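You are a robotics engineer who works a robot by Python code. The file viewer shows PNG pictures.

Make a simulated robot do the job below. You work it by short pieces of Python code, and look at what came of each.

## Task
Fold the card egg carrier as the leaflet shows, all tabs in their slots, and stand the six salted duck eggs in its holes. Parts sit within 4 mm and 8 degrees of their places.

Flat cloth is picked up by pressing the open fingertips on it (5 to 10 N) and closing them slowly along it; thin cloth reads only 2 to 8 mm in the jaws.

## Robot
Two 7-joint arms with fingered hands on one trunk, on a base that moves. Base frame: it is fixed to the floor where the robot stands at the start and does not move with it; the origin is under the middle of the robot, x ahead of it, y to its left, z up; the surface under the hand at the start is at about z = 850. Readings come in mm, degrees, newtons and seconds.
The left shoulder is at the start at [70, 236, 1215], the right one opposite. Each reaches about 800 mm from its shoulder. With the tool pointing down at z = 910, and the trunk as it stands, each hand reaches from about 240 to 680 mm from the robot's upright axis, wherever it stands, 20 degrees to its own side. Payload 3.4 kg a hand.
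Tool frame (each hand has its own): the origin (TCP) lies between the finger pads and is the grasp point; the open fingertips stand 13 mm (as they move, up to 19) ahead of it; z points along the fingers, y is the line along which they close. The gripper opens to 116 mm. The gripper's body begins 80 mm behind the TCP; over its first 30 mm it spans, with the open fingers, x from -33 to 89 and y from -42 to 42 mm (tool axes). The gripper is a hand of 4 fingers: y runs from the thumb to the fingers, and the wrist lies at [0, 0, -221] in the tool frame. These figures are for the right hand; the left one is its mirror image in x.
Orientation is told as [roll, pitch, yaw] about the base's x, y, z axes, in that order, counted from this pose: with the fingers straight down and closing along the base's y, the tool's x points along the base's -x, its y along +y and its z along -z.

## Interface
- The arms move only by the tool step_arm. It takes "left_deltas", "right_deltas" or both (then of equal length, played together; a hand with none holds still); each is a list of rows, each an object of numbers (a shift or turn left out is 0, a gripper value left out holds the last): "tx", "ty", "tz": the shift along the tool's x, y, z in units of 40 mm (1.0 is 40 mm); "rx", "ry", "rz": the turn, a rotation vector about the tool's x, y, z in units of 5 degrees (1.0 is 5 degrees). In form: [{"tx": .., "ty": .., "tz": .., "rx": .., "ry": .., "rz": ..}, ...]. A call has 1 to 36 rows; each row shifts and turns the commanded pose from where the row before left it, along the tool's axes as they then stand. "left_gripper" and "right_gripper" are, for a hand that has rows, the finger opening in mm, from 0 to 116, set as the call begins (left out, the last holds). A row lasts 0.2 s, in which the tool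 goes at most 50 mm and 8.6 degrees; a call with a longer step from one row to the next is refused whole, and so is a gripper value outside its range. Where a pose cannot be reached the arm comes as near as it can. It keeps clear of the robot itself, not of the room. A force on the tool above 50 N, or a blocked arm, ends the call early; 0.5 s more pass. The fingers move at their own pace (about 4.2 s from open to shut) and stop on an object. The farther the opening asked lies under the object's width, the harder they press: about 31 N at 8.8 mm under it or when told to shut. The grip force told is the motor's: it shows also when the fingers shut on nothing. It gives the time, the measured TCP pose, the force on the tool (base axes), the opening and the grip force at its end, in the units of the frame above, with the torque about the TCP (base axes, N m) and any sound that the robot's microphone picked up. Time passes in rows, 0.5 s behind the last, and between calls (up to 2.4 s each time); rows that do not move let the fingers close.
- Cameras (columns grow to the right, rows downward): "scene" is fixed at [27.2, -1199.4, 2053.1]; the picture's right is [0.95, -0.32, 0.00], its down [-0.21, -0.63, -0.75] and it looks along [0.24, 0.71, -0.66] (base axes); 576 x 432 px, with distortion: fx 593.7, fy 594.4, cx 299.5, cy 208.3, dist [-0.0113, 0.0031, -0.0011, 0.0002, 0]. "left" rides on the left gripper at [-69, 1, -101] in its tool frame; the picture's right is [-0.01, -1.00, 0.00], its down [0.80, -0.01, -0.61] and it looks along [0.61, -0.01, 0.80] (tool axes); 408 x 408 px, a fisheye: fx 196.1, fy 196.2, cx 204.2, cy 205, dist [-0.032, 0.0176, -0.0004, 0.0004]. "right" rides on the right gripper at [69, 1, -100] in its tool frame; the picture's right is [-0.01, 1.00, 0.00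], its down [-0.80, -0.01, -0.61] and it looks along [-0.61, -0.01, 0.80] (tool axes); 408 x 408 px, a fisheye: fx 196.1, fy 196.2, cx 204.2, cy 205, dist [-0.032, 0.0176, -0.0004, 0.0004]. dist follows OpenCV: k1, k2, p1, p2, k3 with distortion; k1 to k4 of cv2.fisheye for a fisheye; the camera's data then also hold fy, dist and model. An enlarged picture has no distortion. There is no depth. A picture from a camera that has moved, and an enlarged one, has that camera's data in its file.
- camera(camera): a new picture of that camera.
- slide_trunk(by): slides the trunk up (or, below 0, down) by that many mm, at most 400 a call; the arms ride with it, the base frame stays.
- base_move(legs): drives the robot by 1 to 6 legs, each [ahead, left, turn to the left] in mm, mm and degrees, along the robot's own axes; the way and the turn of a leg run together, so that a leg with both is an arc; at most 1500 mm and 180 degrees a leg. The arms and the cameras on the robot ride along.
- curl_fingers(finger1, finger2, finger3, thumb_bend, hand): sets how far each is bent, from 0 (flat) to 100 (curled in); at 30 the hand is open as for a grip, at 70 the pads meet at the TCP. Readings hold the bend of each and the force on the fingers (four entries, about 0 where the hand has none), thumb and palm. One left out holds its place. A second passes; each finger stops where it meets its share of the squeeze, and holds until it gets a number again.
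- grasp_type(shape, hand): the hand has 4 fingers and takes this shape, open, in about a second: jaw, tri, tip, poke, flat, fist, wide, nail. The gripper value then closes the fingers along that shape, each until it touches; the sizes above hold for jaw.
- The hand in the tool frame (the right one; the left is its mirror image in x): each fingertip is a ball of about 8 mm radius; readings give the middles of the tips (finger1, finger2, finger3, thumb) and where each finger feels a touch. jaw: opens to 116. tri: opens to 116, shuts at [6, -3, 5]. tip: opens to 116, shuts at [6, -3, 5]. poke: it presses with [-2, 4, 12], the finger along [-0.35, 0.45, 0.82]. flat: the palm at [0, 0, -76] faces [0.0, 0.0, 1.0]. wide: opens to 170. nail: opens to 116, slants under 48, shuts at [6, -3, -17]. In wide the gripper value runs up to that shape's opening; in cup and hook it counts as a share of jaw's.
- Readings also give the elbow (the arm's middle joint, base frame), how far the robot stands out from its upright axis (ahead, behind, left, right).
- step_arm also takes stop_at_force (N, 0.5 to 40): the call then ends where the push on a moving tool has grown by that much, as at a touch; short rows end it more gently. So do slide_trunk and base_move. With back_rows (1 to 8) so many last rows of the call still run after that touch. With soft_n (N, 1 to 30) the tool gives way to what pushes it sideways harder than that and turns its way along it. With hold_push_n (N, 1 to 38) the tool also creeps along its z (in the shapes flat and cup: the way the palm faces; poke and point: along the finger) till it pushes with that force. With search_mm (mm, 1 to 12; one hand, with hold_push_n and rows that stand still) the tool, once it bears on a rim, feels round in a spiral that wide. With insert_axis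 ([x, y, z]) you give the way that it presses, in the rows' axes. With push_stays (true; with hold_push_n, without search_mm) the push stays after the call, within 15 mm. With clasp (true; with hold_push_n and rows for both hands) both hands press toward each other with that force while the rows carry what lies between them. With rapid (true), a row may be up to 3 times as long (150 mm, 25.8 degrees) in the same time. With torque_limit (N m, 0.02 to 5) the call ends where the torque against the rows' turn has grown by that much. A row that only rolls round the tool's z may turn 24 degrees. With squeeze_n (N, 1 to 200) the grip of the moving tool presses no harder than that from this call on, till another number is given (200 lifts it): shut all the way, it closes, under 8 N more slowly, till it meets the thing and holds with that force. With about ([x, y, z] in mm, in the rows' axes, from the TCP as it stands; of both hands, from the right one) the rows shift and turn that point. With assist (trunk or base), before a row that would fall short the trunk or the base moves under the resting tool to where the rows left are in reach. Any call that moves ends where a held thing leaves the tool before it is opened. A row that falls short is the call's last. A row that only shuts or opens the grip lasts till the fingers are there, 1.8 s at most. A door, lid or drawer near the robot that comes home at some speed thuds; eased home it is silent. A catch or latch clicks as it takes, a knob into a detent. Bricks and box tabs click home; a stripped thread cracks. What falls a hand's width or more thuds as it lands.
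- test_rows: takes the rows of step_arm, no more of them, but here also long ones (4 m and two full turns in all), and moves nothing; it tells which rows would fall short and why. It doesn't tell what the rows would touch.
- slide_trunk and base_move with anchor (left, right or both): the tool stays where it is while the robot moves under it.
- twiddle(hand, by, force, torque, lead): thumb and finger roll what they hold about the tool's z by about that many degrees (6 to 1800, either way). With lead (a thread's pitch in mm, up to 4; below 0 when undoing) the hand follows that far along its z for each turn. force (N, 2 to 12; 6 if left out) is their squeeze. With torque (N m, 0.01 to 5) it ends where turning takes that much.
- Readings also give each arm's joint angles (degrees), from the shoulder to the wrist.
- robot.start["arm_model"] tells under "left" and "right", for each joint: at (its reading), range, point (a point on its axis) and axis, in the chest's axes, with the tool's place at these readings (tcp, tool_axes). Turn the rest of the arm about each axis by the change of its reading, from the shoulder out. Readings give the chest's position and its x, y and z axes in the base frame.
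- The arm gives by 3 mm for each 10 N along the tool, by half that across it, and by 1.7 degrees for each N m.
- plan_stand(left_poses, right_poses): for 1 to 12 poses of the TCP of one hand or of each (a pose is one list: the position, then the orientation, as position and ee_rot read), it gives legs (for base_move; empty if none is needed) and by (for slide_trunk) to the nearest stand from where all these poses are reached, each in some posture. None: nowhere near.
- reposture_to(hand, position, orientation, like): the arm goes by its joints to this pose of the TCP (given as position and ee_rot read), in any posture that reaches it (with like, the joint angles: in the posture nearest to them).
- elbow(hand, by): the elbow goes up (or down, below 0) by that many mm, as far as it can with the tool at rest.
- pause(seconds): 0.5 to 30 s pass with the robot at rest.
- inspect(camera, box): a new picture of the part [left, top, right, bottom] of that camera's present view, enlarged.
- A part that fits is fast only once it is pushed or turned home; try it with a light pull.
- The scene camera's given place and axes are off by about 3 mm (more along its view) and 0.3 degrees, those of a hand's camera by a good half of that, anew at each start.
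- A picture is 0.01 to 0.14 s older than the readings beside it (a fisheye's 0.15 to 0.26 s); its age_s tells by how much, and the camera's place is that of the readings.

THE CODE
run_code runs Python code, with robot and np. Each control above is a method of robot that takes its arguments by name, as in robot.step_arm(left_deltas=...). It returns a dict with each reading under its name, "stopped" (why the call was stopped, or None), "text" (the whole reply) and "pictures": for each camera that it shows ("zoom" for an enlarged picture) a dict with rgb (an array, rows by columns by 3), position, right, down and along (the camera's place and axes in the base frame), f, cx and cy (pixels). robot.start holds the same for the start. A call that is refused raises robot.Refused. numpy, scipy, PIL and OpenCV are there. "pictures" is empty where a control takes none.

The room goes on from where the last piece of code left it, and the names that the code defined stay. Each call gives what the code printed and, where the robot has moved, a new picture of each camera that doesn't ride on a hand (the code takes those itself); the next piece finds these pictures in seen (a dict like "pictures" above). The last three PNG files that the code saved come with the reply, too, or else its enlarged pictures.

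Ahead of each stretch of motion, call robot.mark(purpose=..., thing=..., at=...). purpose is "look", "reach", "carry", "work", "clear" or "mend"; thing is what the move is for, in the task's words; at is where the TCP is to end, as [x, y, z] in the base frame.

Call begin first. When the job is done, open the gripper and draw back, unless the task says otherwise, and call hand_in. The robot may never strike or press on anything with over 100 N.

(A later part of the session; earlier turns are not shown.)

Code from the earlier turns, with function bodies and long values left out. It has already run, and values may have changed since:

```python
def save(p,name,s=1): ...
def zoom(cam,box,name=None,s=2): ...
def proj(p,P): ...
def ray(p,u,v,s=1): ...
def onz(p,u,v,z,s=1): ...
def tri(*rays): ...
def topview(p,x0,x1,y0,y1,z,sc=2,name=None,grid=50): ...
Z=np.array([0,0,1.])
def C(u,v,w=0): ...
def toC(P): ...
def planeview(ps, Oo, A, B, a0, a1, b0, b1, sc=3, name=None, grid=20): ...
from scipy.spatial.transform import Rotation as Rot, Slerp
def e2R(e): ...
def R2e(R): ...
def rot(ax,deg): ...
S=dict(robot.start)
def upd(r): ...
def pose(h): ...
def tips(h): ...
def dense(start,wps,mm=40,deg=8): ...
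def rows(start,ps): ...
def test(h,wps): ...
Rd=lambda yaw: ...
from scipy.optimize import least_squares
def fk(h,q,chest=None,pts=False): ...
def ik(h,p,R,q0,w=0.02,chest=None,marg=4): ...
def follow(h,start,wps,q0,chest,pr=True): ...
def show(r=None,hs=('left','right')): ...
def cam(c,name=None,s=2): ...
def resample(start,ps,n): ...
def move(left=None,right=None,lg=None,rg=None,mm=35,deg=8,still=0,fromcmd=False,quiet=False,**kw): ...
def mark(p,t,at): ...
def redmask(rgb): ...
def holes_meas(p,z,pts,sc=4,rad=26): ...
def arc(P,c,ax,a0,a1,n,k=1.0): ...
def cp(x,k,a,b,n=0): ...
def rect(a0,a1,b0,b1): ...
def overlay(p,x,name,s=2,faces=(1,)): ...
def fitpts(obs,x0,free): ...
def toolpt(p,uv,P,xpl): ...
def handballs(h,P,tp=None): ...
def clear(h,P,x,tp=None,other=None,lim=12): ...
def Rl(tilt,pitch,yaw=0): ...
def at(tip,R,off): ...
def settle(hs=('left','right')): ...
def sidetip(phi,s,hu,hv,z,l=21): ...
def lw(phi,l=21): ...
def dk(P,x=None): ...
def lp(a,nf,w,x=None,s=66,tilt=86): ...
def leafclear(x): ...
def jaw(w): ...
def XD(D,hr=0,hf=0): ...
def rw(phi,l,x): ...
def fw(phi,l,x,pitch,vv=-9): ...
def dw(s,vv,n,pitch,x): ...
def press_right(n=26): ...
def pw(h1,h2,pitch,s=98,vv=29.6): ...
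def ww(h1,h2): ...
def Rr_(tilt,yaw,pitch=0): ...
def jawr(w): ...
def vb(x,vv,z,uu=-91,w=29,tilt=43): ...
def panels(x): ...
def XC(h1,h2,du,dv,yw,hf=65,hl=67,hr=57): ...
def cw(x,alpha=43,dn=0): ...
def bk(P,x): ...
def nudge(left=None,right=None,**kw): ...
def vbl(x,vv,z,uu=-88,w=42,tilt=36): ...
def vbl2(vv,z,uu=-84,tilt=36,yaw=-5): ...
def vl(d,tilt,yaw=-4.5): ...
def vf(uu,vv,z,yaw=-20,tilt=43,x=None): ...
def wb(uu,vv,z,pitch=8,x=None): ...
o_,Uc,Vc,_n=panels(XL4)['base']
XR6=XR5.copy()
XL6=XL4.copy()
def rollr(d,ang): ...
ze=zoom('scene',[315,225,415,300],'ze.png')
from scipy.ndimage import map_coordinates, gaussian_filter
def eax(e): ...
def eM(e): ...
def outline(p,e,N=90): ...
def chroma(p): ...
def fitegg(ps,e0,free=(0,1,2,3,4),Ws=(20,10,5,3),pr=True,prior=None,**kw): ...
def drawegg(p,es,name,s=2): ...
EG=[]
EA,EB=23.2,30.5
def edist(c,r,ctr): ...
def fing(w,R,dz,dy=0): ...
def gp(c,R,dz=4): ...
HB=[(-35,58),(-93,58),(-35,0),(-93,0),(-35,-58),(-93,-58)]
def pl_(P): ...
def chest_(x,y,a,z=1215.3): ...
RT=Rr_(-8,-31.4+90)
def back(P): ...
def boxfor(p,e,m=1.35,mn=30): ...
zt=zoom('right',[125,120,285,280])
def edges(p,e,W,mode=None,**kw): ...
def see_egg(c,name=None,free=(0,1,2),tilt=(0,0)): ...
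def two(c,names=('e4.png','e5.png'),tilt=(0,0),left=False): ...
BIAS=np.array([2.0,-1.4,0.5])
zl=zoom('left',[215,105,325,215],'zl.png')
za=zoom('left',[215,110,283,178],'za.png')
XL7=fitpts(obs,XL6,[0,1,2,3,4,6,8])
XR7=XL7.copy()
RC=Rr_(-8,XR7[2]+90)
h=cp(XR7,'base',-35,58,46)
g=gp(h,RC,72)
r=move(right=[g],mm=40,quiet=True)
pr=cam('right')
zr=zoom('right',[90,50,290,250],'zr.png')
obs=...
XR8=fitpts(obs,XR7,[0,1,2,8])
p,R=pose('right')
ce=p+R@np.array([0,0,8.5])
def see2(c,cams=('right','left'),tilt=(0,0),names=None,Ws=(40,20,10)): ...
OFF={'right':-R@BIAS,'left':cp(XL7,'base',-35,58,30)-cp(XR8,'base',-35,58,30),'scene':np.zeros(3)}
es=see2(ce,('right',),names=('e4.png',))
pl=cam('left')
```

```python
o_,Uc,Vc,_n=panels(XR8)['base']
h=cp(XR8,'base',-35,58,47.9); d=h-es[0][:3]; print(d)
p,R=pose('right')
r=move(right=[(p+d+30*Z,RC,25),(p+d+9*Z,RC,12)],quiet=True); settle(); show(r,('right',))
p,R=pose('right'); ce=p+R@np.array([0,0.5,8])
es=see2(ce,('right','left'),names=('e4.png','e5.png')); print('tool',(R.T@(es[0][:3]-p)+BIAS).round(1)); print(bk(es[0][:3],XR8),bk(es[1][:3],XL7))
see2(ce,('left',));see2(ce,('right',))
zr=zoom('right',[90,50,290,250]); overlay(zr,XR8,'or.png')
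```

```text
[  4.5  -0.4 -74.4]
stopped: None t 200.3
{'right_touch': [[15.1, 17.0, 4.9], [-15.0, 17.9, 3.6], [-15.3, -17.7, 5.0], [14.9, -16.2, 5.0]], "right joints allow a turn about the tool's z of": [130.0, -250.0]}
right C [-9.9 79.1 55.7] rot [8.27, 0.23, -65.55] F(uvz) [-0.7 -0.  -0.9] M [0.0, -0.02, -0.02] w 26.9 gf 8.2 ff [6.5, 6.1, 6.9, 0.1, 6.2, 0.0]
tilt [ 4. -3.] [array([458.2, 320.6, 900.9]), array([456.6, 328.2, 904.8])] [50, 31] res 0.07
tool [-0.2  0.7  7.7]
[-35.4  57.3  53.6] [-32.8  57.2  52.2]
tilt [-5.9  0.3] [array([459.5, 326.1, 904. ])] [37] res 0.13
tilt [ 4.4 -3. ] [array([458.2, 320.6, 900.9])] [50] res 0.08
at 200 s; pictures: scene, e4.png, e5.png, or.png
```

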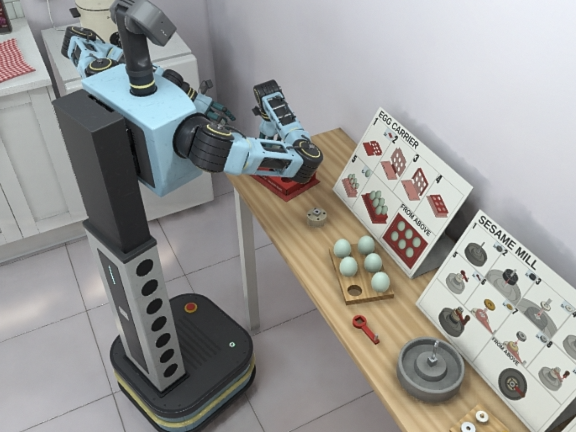

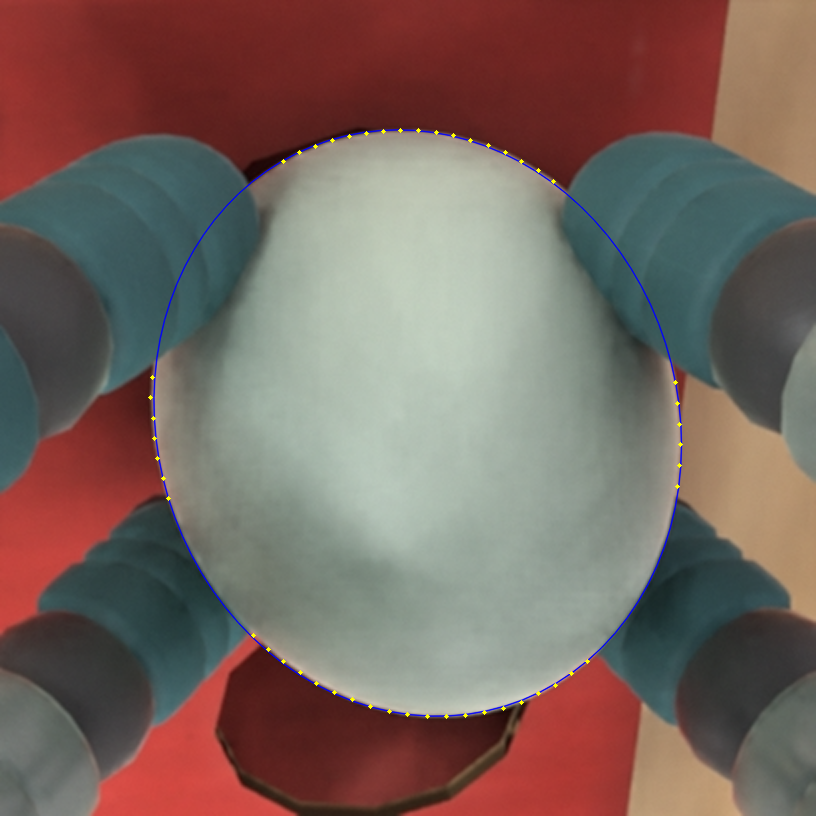

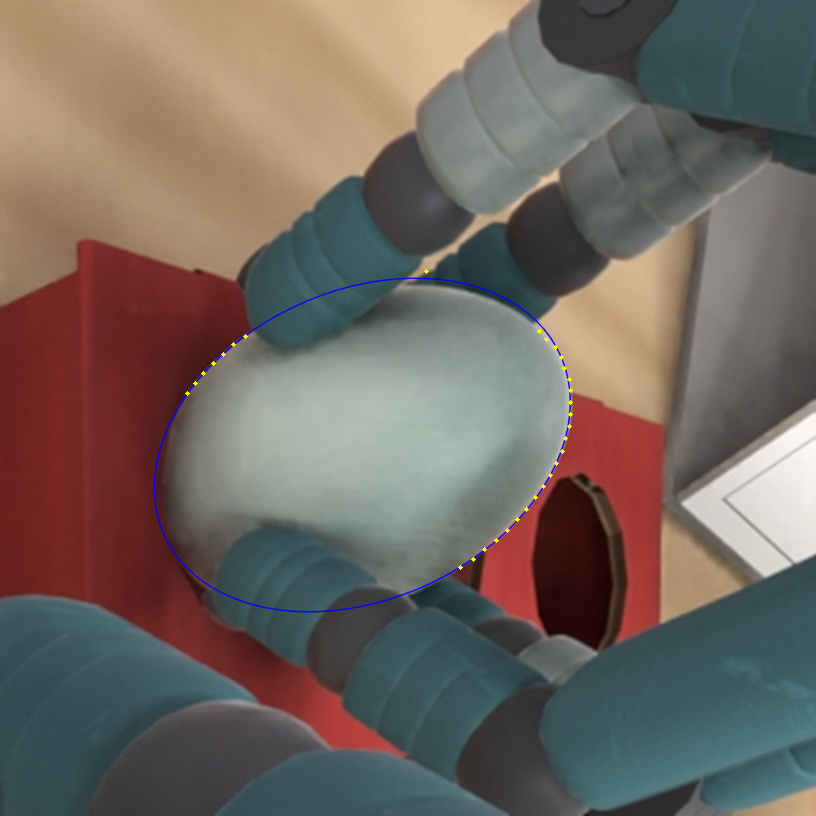

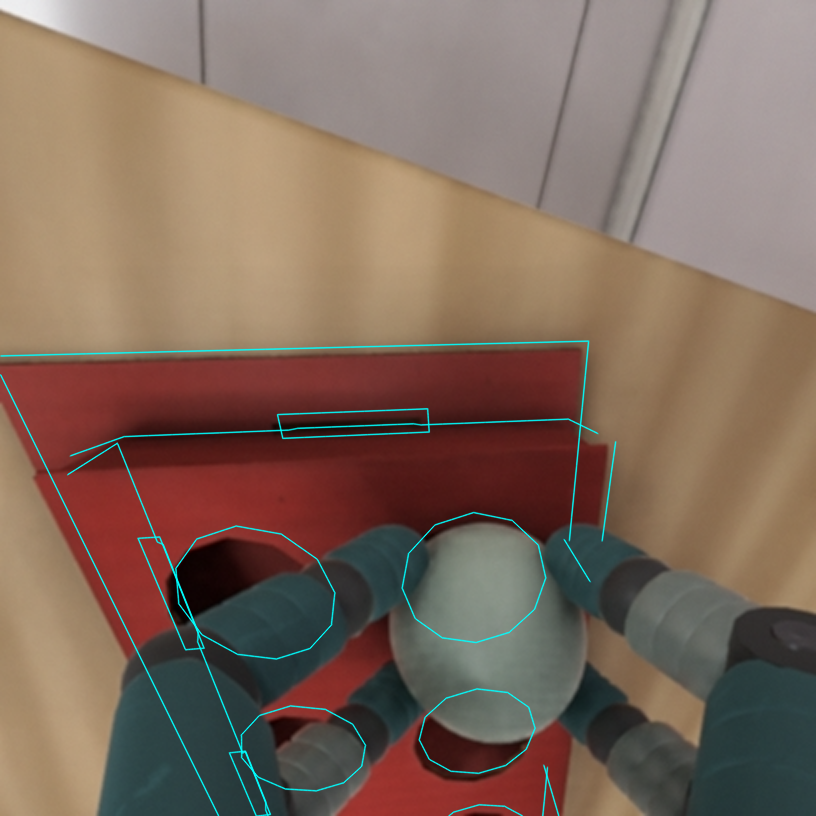

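```python
ze['_E']=[]
for e in EG:
    o,d=ray(ze,*proj(ze,e[:3]),1); e0=e.copy(); e0[:3]=o+d*(888-o[2])/d[2]
    fitegg([ze],e0,free=(0,1,5,6),Ws=(5,4,4))
def fitcard(p,x0,free=(0,1,2,8),Ws=(14,8,4,3),pr=True):
    if '_g' not in p: p['_g']=gaussian_filter(np.asarray(p['rgb']).astype(float),(0.7,0.7,0))
    im=p['_g']; H,Wd=im.shape[:2]; x=np.array(x0,float); free=list(free); Ms=[]
    for t in np.linspace(.05,.95,14):
        Ms+=[('base',(-146*t,111.7,1.4),(1,0),(0,1)),('base',(-146,111.7*(2*t-1),1.4),(0,1),(-1,0)),('base',(-146*t,-111.7,1.4),(1,0),(0,-1)),('deck',(-1.2,64*(2*t-1),-0.7),(0,1),(-1,0)),('deck',(128*t,-94.7,-1),(1,0),(0,-1))]
    for s0 in (35,93):
        for v0 in (-58,0,58):
            for a in np.radians(np.arange(15,360,30)):
                for o in (-2.5,2.5): Ms.append(('hole',(s0+19.32*np.cos(a)-o*np.sin(a),v0+19.32*np.sin(a)+o*np.cos(a),-1.4),(-np.sin(a),np.cos(a)),(-np.cos(a),-np.sin(a))))
    for W in Ws:
        d=panels(x); d['hole']=d['deck']; ob=[]; s=np.arange(-W-3,W+3.01,.25); k=12
        for kk,m,t,nn in Ms:
            o,A,B,N=d[kk]; P=o+m[0]*A+m[1]*B+m[2]*N
            if (P-p['position'])@p['along']<10: continue
            q=proj(p,P); tt=proj(p,P+t[0]*A+t[1]*B)-q; n=np.array([tt[1],-tt[0]]); n/=np.linalg.norm(n); n*=np.sign(n@(proj(p,P+nn[0]*A+nn[1]*B)-q))
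            Q=q+s[:,None]*n
            if Q.min()<0 or Q[:,0].max()>Wd-1 or Q[:,1].max()>H-1: continue
            v=np.stack([map_coordinates(im[...,j],[Q[:,1],Q[:,0]],order=1) for j in range(3)],1); r=v[:,0]/(v[:,1]+1)
            ri,ro=r[:-2*k],r[2*k:]; dd=v[k-4:-k-4]-v[k+4:len(v)-k+4]
            g=dd[:,0]*((ri>1.9)&(ro>1.05)) if kk=='hole' else (dd[:,0]-1.5*dd[:,1])*((ri>1.8)&(ro>1.05)&(ro<1.5))
            i=g.argmax()
            if g[i]>7 and 0<i<len(g)-1: ob.append((kk,m,t,ray(p,*Q[i+k],1)))
        def f(y):
            x[free]=y; d=panels(x); d['hole']=d['deck']; out=[]
            for kk,m,t,(oo,dr) in ob:
                o,A,B,N=d[kk]; n=np.cross(dr,t[0]*A+t[1]*B); out.append((o+m[0]*A+m[1]*B+m[2]*N-oo)@n/np.linalg.norm(n))
            return np.r_[out,0.02*(y-np.array(x0)[free])]
        so=least_squares(f,x[free].copy(),loss='soft_l1',f_scale=0.3); res=f(so.x)
    if pr: print('card',x[free].round(1),'n',len(ob),'res %.2f'%np.median(abs(res)))
    return x.copy()
XR8[3:5]=90.5,89.7
XR9=fitcard(zr,XR8); overlay(zr,XR9,'or.png'); print(bk(es[0][:3],XR9))
```

```text
egg [ 500.  -149.   888.     0.     0.    23.5   31.2] n [73] res 0.12
egg [ 567.5 -157.5  888.     0.     0.    23.5   30.8] n [78] res 0.20
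egg [ 491.1 -216.7  888.     0.     0.    23.5   31.3] n [65] res 0.10
egg [ 558.5 -225.2  888.     0.     0.    23.6   30.9] n [69] res 0.14
egg [ 482.3 -284.   888.     0.     0.    23.5   31. ] n [79] res 0.13
egg [ 549.5 -292.9  888.     0.     0.    23.5   31.4] n [77] res 0.11
card [26.4 18.2  0.1 -2. ] n 54 res 0.19
[-33.   58.9  51.3]
at 200 s; pictures: or.png
```

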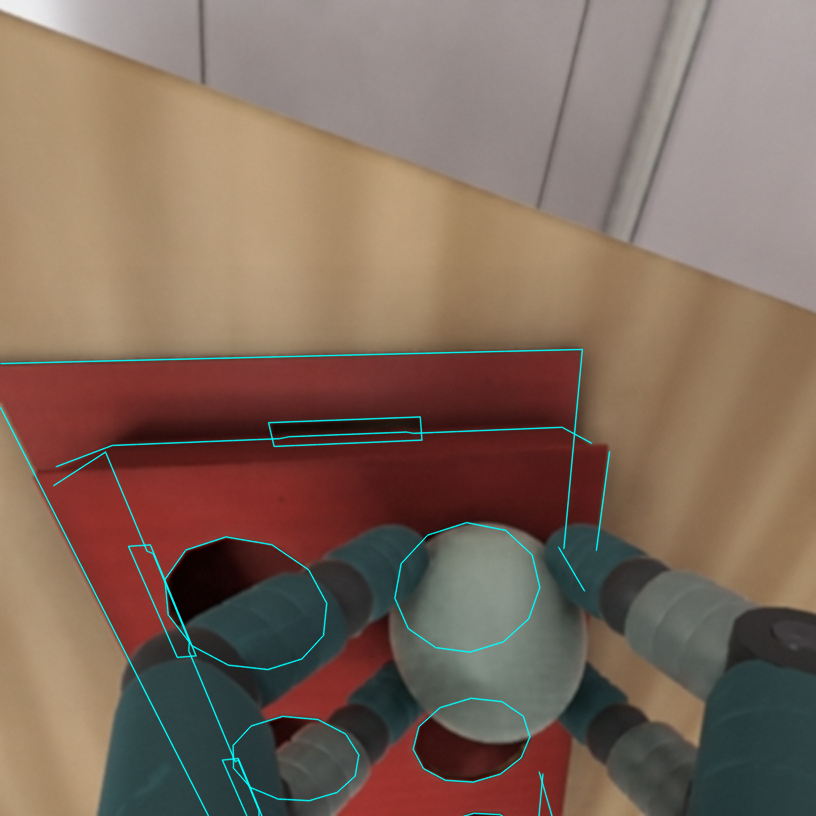

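```python
EA,EB=23.0,30.9
def edges(p,e,W,mode=None,**kw):
    if '_g' not in p: p['_g']=gaussian_filter(np.asarray(p['rgb']).astype(float),(0.7,0.7,0))
    im=p['_g']; uv=outline(p,e); t=np.roll(uv,-1,0)-np.roll(uv,1,0); n=np.stack([t[:,1],-t[:,0]],1); n/=np.linalg.norm(n,axis=1)[:,None]
    if ((uv-uv.mean(0))*n).sum()<0: n=-n
    s=np.arange(-W-4,W+4.01,0.25); out=[]; H,Wd=im.shape[:2]; k=16
    for q,m in zip(uv,n):
        P=q+s[:,None]*m
        if P.min()<0 or P[:,0].max()>Wd-1 or P[:,1].max()>H-1: continue
        v=np.stack([map_coordinates(im[...,j],[P[:,1],P[:,0]],order=1) for j in range(3)],1); r=(v[:,1]-v[:,0])/(v[:,1]+v[:,0]+1)
        ri,ro=r[:-2*k],r[2*k:]; gi,go=v[:-2*k,1],v[2*k:,1]
        ok=((ri>-0.07)&(ri<0.13)&(ro<-0.055)&(ri-ro>0.035)&(gi>55))|((ri>-0.14)&(ri<0.13)&(ro<-0.3)&(gi>55))
        if W<=10: ok|=(ri>-0.08)&(ri<0.1)&(gi>70)&(go<0.75*gi)&(mode=='all')
        d=v[k-4:-k-4]-v[k+4:len(v)-k+4]; g=(np.linalg.norm(d,axis=1)+2*np.maximum(d[:,1]-d[:,0],0))*ok; i=g.argmax()
        if g[i]>8 and 0<i<len(g)-1 and ok[i-1] and ok[i+1]: out.append(P[i+k])
    return np.array(out).reshape(-1,2)
def tuv(e): a=eax(e); return np.degrees([a@Uc,a@Vc]).round(1)
es=see2(ce,('right',),names=('e4.png',)); print(tuv(es[0]),bk(es[0][:3],XR9),'tool',(R.T@(es[0][:3]-p)).round(1))
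e0=np.r_[456.6,328.2,904.8,0,0,EA,EB]; z_=zoom('left',boxfor(cam('left'),e0,mn=34))
e=fitegg([z_],e0,Ws=(10,8,6,4),mode='all'); print(tuv(e),bk(e[:3],XL7)); drawegg(z_,[e],'e5.png')
zt['_E']=[]; e=fitegg([zt],np.r_[483.7,-287.3,887,0,0,EA,EB],Ws=(6,4,4))
```

```text
tilt [ 2.7 -1. ] [array([457.8, 321.2, 901.7])] [52] res 0.08
[ 2.1 -2. ] [-33.2  59.6  52.1] tool [-1.5  2.1  6.3]
egg [455.9 329.  905.6  -4.7   2.3  23.   30.9] n [58] res 0.21
[-3.4  4. ] [-33.2  58.2  53.1]
egg [ 483.5 -286.7  887.4    0.3   -0.2   23.    30.9] n [90] res 0.08
at 200 s; pictures: e4.png, e5.png
```

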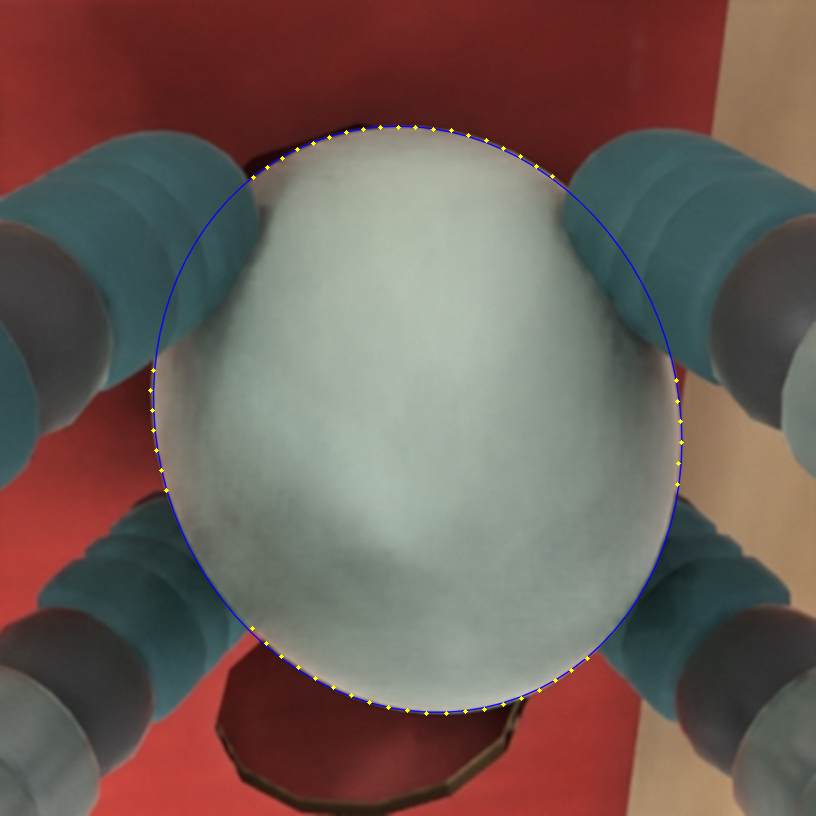

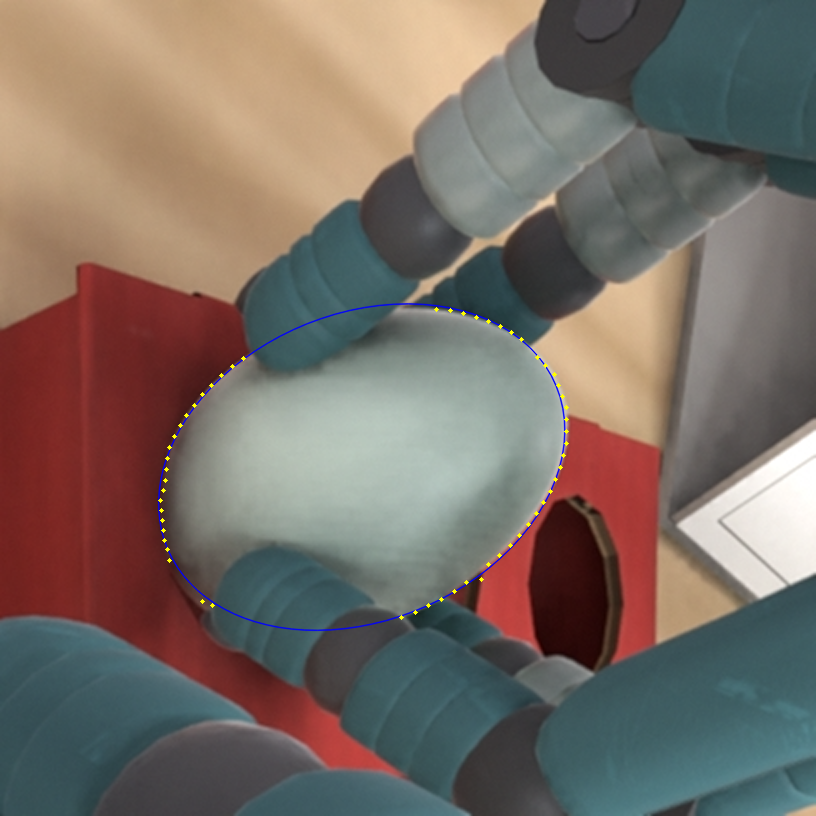

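```python
def upright(R,tu,tv): return rot(Vc,-tu)@rot(Uc,tv)@R
def place(d,tu=0,tv=0,**kw):
    p,R=pose('right'); off=np.array([0,0.5,8]); c=p+R@off; R2=upright(R,tu,tv); d=np.asarray(d,float)
    a=at(c+d[0]*Uc+d[1]*Vc+min(d[2]+4,-0.5)*Z,R2,off); b=at(c+d[0]*Uc+d[1]*Vc+d[2]*Z,R2,off)
    r=move(right=[a+(5,),b+(1.4,)],quiet=True,**kw); settle(('right',)); show(r,('right',)); return r
print(upright(np.eye(3),2,0)@Z@Uc, upright(np.eye(3),0,2)@Z@Vc)
r=place((-1.8,-1.0,-5.5),1.2,-1.2,stop_at_force=2.5,still=2)
def rel(hb,name=None):
    global XN
    p,R=pose('right'); pr=cam('right'); zr=zoom('right',[80,60,320,300]); XN=fitcard(zr,XN)
    e0=np.r_[p+R@np.array([-1.5,2.1,6.3]),0,0,EA,EB]; z_=zoom('right',boxfor(pr,e0))
    e=fitegg([z_],e0,free=(0,1),Ws=(25,12),pr=False); z_['_E']=[]; e=fitegg([z_],e,Ws=(10,6,4),pr=False)
    d=np.array([hb[0],hb[1],48.2])-bk(e[:3],XN); print('need',d.round(1),'tilt',tuv(e),'tool',(R.T@(e[:3]-p)).round(1),'n',len(z_['_E'][-1]))
    if name: overlay(zr,XN,name); drawegg(z_,[e],'e4.png')
    return d,tuv(e)
XN=XR9.copy(); d,t=rel(HB[0],'or.png')
```

```text
-0.034899496702500976 -0.03489949670250097
stopped: stopped in row 6 (right hand): the force on the tool changed by as much as was asked; the commanded pose now lies on the row's line, as far along as the tool got t 202.2
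{'left_mean force': [0.04, -0.27, -0.35], 'right_mean force': [0.51, 0.46, 1.66], 'right_touch': [[15.2, 17.1, 4.8], [-13.9, 17.7, 4.3], [-14.8, -18.0, 5.0], [15.2, -16.2, 4.6]], "right joints allow a turn about the tool's z of": [130.0, -250.0], 'stopped in row 6 (right hand)': "the force on the tool changed by as much as was asked; the commanded pose now lies on the row's line, as far along as the tool got"}
right C [-11.1  80.8  52.4] rot [9.29, -0.98, -65.36] F(uvz) [ 0.3 -0.6 -1. ] M [0.03, 0.0, -0.01] w 27.1 gf 8.1 ff [6.6, 6.2, 7.1, 0.0, 6.0, 0.1]
card [27.7 20.1  0.2 -1.4] n 104 res 0.24
need [ 0.5 -1.2  0. ] tilt [ 1.  -0.8] tool [-1.6  2.1  6.5] n 53
at 202 s; pictures: scene, or.png, e4.png
```

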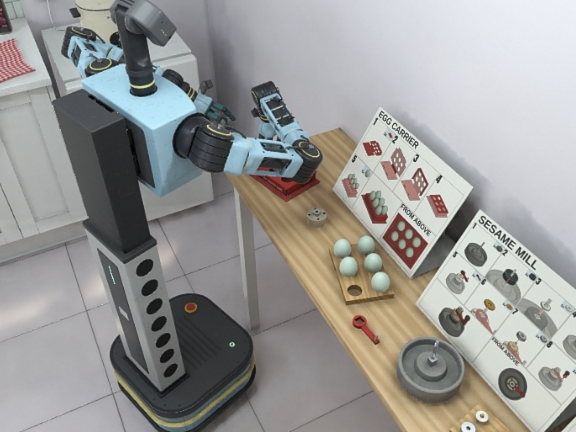

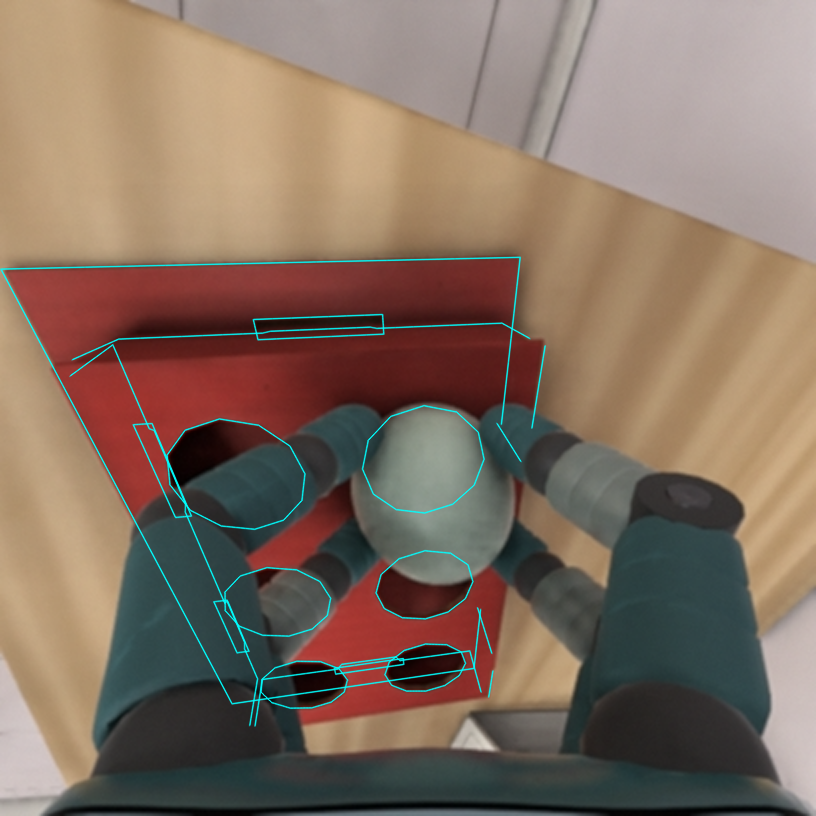

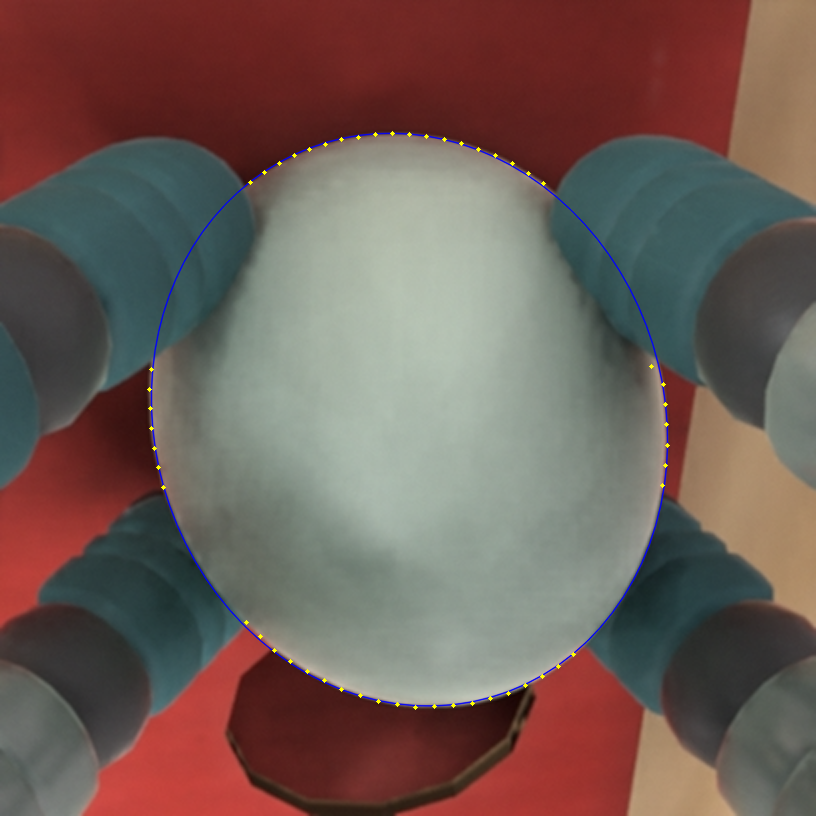

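```python
def release(w=38):
    p,R=pose('right'); mark('clear','egg',p+72*Z)
    r=move(right=[(p,R),(p,R),(p,R),(p,R),(p+24*Z,R,12),(p+72*Z,R,26)],rg=w,quiet=True); settle(('right',)); show(r,('right',))
def check(idx,name='c.png'):
    global XN
    pr=cam('right'); zr=zoom('right',[70,20,330,280]); XN=fitcard(zr,XN); es=[]
    for i in idx:
        e0=np.r_[cp(XN,'base',*HB[i],48),0,0,EA,EB]; z_=zoom('right',boxfor(pr,e0,mn=34))
        e=fitegg([z_],e0,free=(0,1),Ws=(25,12),pr=False); z_['_E']=[]; e=fitegg([z_],e,Ws=(10,6,4),pr=False); es.append(e)
        print(i,'at',(bk(e[:3],XN)-[*HB[i],0]).round(1),'tilt',tuv(e),'n',len(z_['_E'][-1]))
    drawegg(zr,es,name)
release(); check([0])
zl=zoom('left',[225,100,325,200],'zl.png')
```

```text
stopped: None t 205.2
{"right joints allow a turn about the tool's z of": [100.0, -250.0]}
right C [-13.6  82.3 124.4] rot [9.38, -0.77, -65.56] F(uvz) [0.2 0.2 0.2] M [0.01, -0.02, -0.02] w 39.0 gf 0.1 ff [0.1, 0.1, 0.1, 0.0, 0.0, 0.1]
card [25.9 19.4 -0.1 -3.1] n 126 res 0.65
0 at [-0.2  1.9 52.5] tilt [0.5 0.3] n 85
at 205 s; pictures: scene, c.png, zl.png
```

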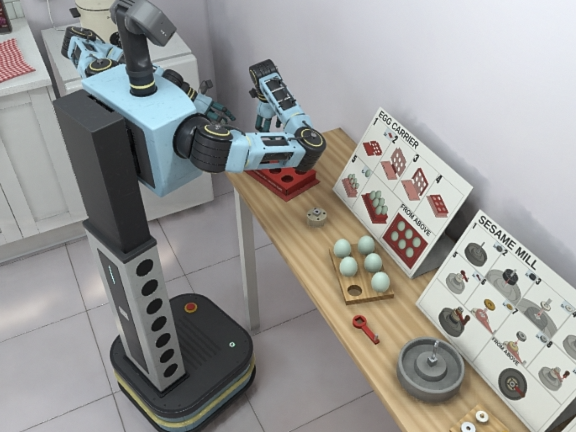

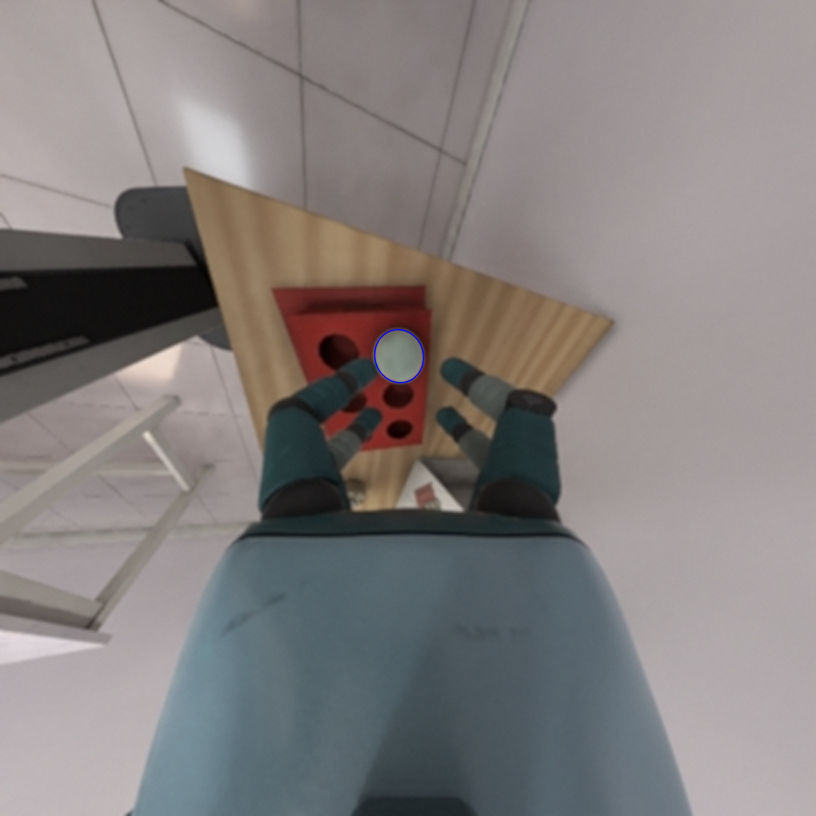

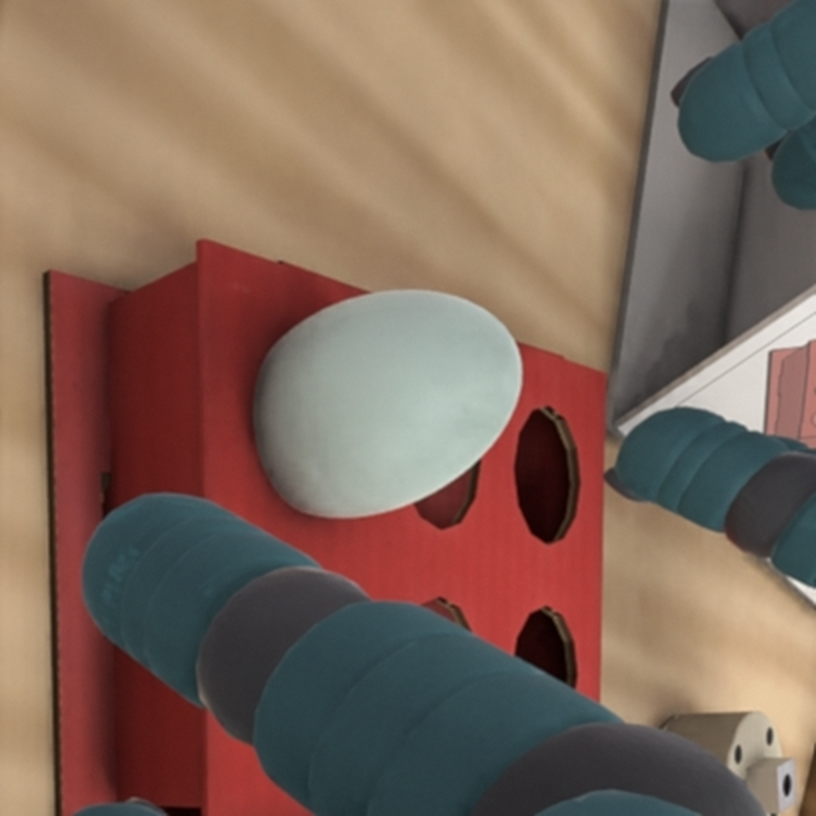

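```python
REF=np.array([-1.5,1.7,7.0])   # where a well-centred egg appears in the tool frame, as the right camera measures it
def look_egg(c,name=None,Ws=(40,25,12)):
    pr=cam('right'); e0=np.r_[c[:3],0,0,EA,EB]; z_=zoom('right',boxfor(pr,e0,m=1.7))
    e=fitegg([z_],e0,free=(0,1),Ws=Ws,pr=False); z_=zoom('right',boxfor(pr,e,mn=34))
    e=fitegg([z_],e,free=(0,1),Ws=(15,),pr=False); z_['_E']=[]; e=fitegg([z_],e,free=(0,1,2),Ws=(12,6,4))
    if name: drawegg(z_,[e],name)
    return e[:3],len(z_['_E'][-1])
DE=np.array([2.5,1,-6.])
def approach(i,nm):
    global DE
    c=EG[i][:3]+DE; g=gp(c,RT,68); mark('reach',nm,gp(c,RT)[0])
    r=move(right=[g],rg=50,mm=45,quiet=True); settle(('right',)); assert not r['stopped']
    c1,n=look_egg(c,'a1.png'); print('off',(c1-c).round(1),S['right_joint angles']); assert n>35 and np.linalg.norm(c1-c)<14 and abs(c1[2]-887)<6
    p,R=pose('right'); tgt=c1-RT@REF
    r=move(right=[(tgt+36*Z,RT,22),(tgt+2*Z,RT,14)],quiet=True); settle(('right',)); show(r,('right',))
    c2,n=look_egg(c1,'a2.png',Ws=(25,12)); p,R=pose('right'); need=c2-R@REF-p; print('need',need.round(1)); DE=c2-EG[i][:3]
    return need,n
need,n=approach(2,'second egg')
```

```text
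egg [ 492.5 -218.2  886.4    0.     0.    23.    30.9] n [90] res 0.03
off [ 0.7  1.  -0.6] [52.8, 127.5, -76.5, 122.8, 95.2, -57.3, 32.6]
stopped: None t 210.5
{"right joints allow a turn about the tool's z of": [130.0, -210.0]}
right C [-197.8 -425.2   41.5] rot [7.57, 0.08, -97.06] F(uvz) [ 0.2 -0.4  0.6] M [0.04, 0.01, 0.02] w 50.4 gf 0.2 ff [0.1, 0.0, 0.0, 0.0, 0.1, 0.1]
egg [ 492.8 -219.2  883.7    0.     0.    23.    30.9] n [84] res 0.11
need [ 2.5 -1.5 -3.2]
at 211 s; pictures: scene, a1.png, a2.png
```

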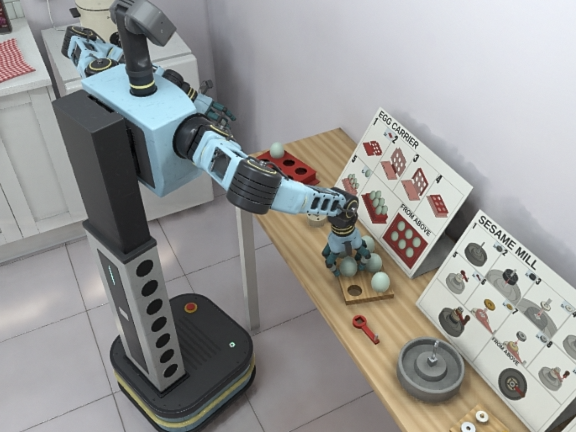

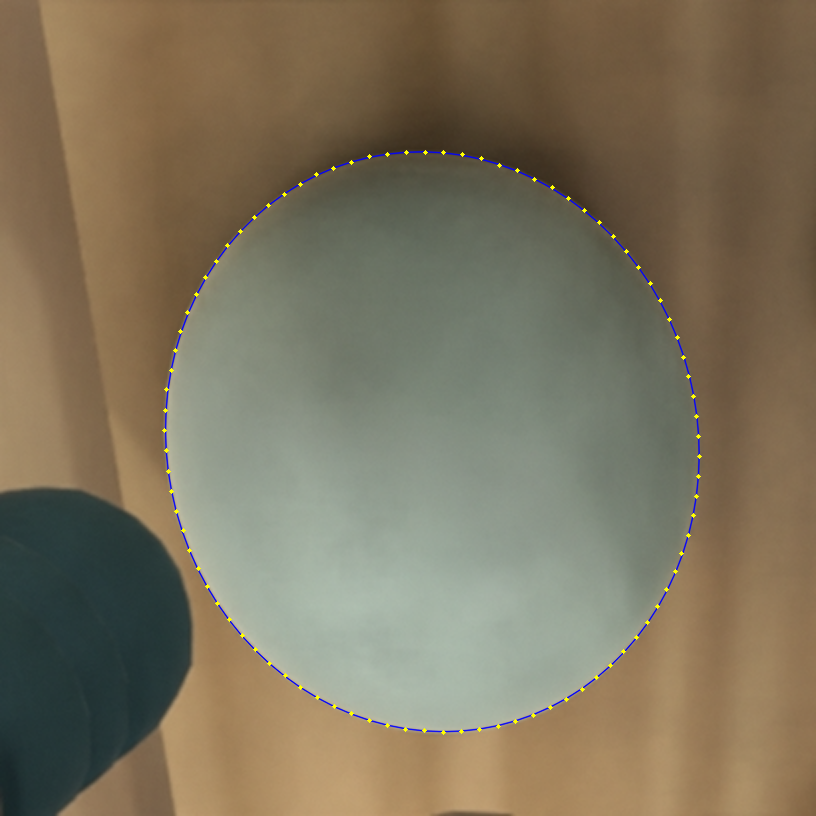

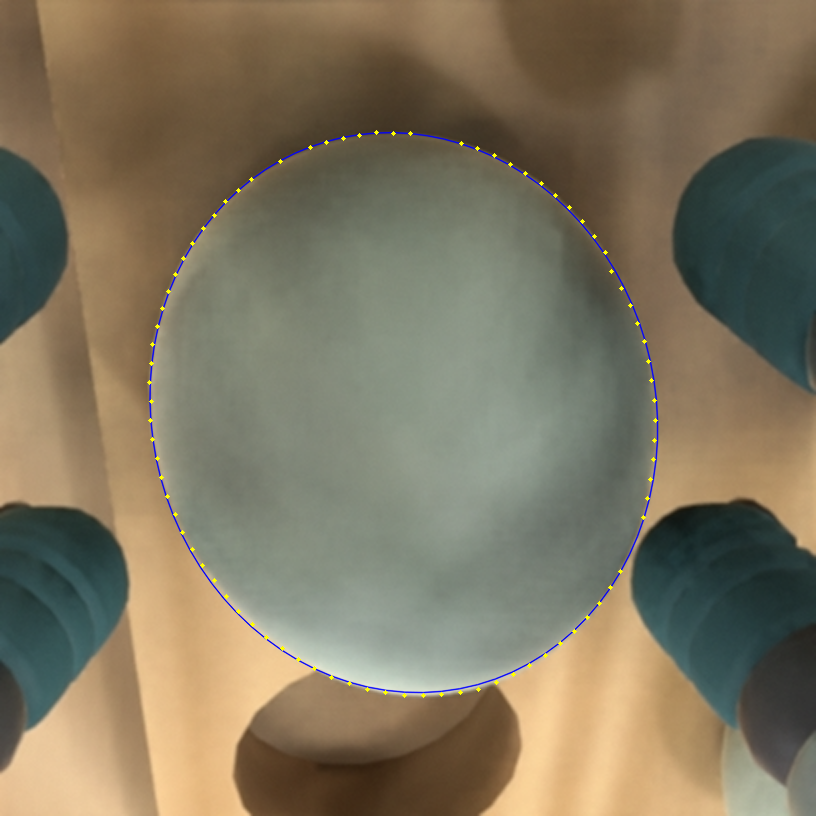

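```python
def grip_carry(need,j,nm):
    global XN
    p,R=pose('right')
    r=move(right=[(p+need,R)],rg=0,squeeze_n=8,still=5,quiet=True); settle(('right',)); show(r,('right',))
    assert 22<S['right_grip_width']<33 and sum(f>2 for f in S['right_finger forces'])>=3
    p,R=pose('right'); h=cp(XN,'base',*HB[j],48.2); tgt=h-RC@REF; mark('carry',nm,tgt)
    r=move(right=[(p+20*Z,R,12),(p+78*Z,R,30),(tgt+76*Z,RC,42)],quiet=True); settle(('right',)); show(r,('right',)); assert not r['stopped']
    d,t=rel(HB[j]); assert np.abs(d[:2]).max()<14 and abs(d[2]+76)<10 and np.abs(t).max()<8
    p,R=pose('right'); off=np.array([0,0.5,8]); c=p+R@off+d[0]*Uc+(d[1]+0.6)*Vc+d[2]*Z; R2=upright(R,0.7*t[0],0.6*t[1])
    r=move(right=[at(c+45*Z,R2,off)+(18,),at(c+9*Z,R2,off)+(14,)],quiet=True); settle(('right',)); show(r,('right',))
    return rel(HB[j],'or.png')
d,t=grip_carry(need,1,'second egg')
```

```text
stopped: None t 212.8
{'left_mean force': [-0.07, 0.03, -0.1], 'right_mean force': [-0.16, -0.08, 0.06], 'right_touch': [[15.1, 15.7, 4.8], [-14.2, 18.6, 3.8], [-14.9, -18.7, 5.2], [14.7, -15.8, 3.8]], "right joints allow a turn about the tool's z of": [130.0, -210.0]}
right C [-196.5 -428.9   38.2] rot [7.55, -0.0, -97.16] F(uvz) [-0.3  0.  -0.8] M [-0.06, 0.03, -0.01] w 28.9 gf 7.6 ff [6.8, 5.3, 7.2, 0.0, 4.6, 0.0]
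stopped: None t 215.3
{'right_touch': [[15.2, 17.1, 5.4], [-14.2, 18.3, 4.1], [-15.1, -18.0, 5.8], [14.7, -16.1, 3.7]], 'right hand out of reach, approached as far as the arm can': 'row 10 (row 10: joint 4 at its end (1 is at the shoulder); short by 40.0 mm and 2.0 degrees)', "right joints allow a turn about the tool's z of": [100.0, -230.0]}
right C [-147.3 -232.   125.8] rot [8.04, 0.23, -85.3] F(uvz) [ 0.2  0.8 -1. ] M [-0.04, 0.01, -0.02] w 29.0 gf 7.8 ff [7.2, 5.2, 7.3, 0.1, 5.0, 0.0]
card [25.9 19.4 -0.1 -3.1] n 0 res 0.00
need [ 77.8 312.2 -75.7] tilt [-1.3 -1. ] tool [-1.8  1.9  5.7] n 41
Traceback (most recent call last):
  File "code131", line 12, in <module>
    d,t=grip_carry(need,1,'second egg')
        ~~~~~~~~~~^^^^^^^^^^^^^^^^^^^^^
  File "code131", line 8, in grip_carry
    d,t=rel(HB[j]); assert np.abs(d[:2]).max()<14 and abs(d[2]+76)<10 and np.abs(t).max()<8
                           ^^^^^^^^^^^^^^^^^^^^^^^^^^^^^^^^^^^^^^^^^^^^^^^^^^^^^^^^^^^^^^^^
AssertionError
at 215 s; pictures: scene, 589_zoom.png, 590_zoom.png
```

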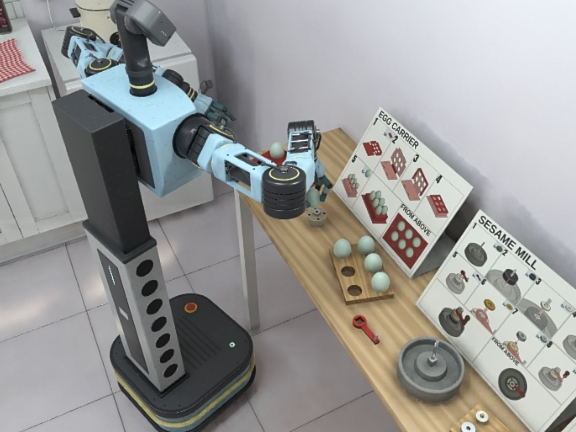

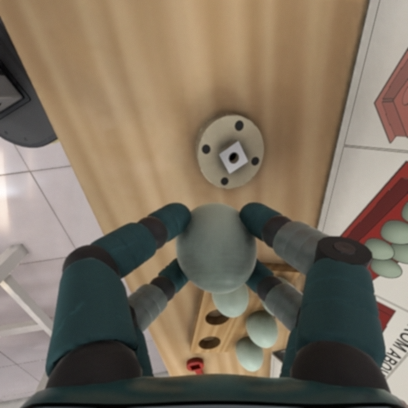

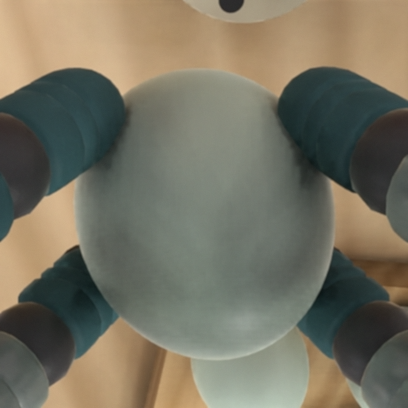

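```python
def Rmid(f): return RT@Rot.from_rotvec(f*Rot.from_matrix(RT.T@RC).as_rotvec()).as_matrix()
VIA=[(np.array([492,-90,972.]),Rmid(.3),42),(np.array([478,60,972.]),Rmid(.58),42)]
def ok(r): assert not r['stopped'] and not any('out of reach' in k for k in r)
def lower(j):
    d,t=rel(HB[j]); assert np.abs(d[:2]).max()<14 and abs(d[2]+76)<10 and np.abs(t).max()<8
    p,R=pose('right'); off=np.array([0,0.5,8]); c=p+R@off+d[0]*Uc+(d[1]+0.6)*Vc+d[2]*Z; R2=upright(R,0.7*t[0],0.6*t[1])
    r=move(right=[at(c+45*Z,R2,off)+(18,),at(c+10*Z,R2,off)+(14,)],quiet=True); settle(('right',)); show(r,('right',)); ok(r)
    return rel(HB[j],'or.png')
tgt=cp(XN,'base',*HB[1],48.2)-RC@REF; wp=[VIA[1],(tgt+76*Z,RC,42)]
r=robot.test_rows(right_deltas=rows(pose('right'),dense(pose('right'),wp))); print(r['text']); assert 'every row' in r['text']
mark('carry','second egg',tgt)
r=move(right=wp,quiet=True); settle(('right',)); show(r,('right',)); ok(r)
d,t=lower(1)
```

```text
every row is in reach
right fingertips at the last pose, as now bent (base frame): [[412.0, 322.0, 976.0], [430.0, 289.0, 976.0], [390.0, 271.0, 969.0], [376.0, 306.0, 970.0]]
stopped: None t 218.3
{'right_touch': [[14.6, 16.7, 4.7], [-15.1, 17.9, 4.0], [-15.3, -17.2, 5.1], [15.3, -16.7, 3.8]], "right joints allow a turn about the tool's z of": [90.0, -260.0]}
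right C [-66.5  80.3 123.8] rot [7.69, -0.02, -65.42] F(uvz) [-0.1 -1.   0. ] M [0.0, -0.03, -0.02] w 28.1 gf 9.0 ff [6.7, 6.2, 8.1, 0.0, 6.2, 0.1]
card [27.8 20.5  0.2 -2.7] n 69 res 0.22
need [ -1.5  -0.7 -73.9] tilt [ 0.2 -0.9] tool [-1.5  1.8  5. ] n 54
stopped: None t 219.7
{'right_touch': [[15.5, 16.1, 5.5], [-14.6, 18.0, 3.8], [-15.9, -18.5, 4.8], [15.1, -16.6, 3.6]], "right joints allow a turn about the tool's z of": [100.0, -260.0]}
right C [-70.3  77.6  61.7] rot [7.89, -0.47, -65.53] F(uvz) [ 0.2  0.4 -0.3] M [0.03, 0.01, -0.01] w 28.1 gf 8.1 ff [6.6, 6.1, 8.1, 0.0, 6.2, 0.0]
card [27.7 19.   0.1 -3. ] n 98 res 0.22
need [  2.5   0.7 -12.1] tilt [-0.  -0.4] tool [-1.5  1.8  5. ] n 53
at 220 s; pictures: scene, or.png, e4.png
```

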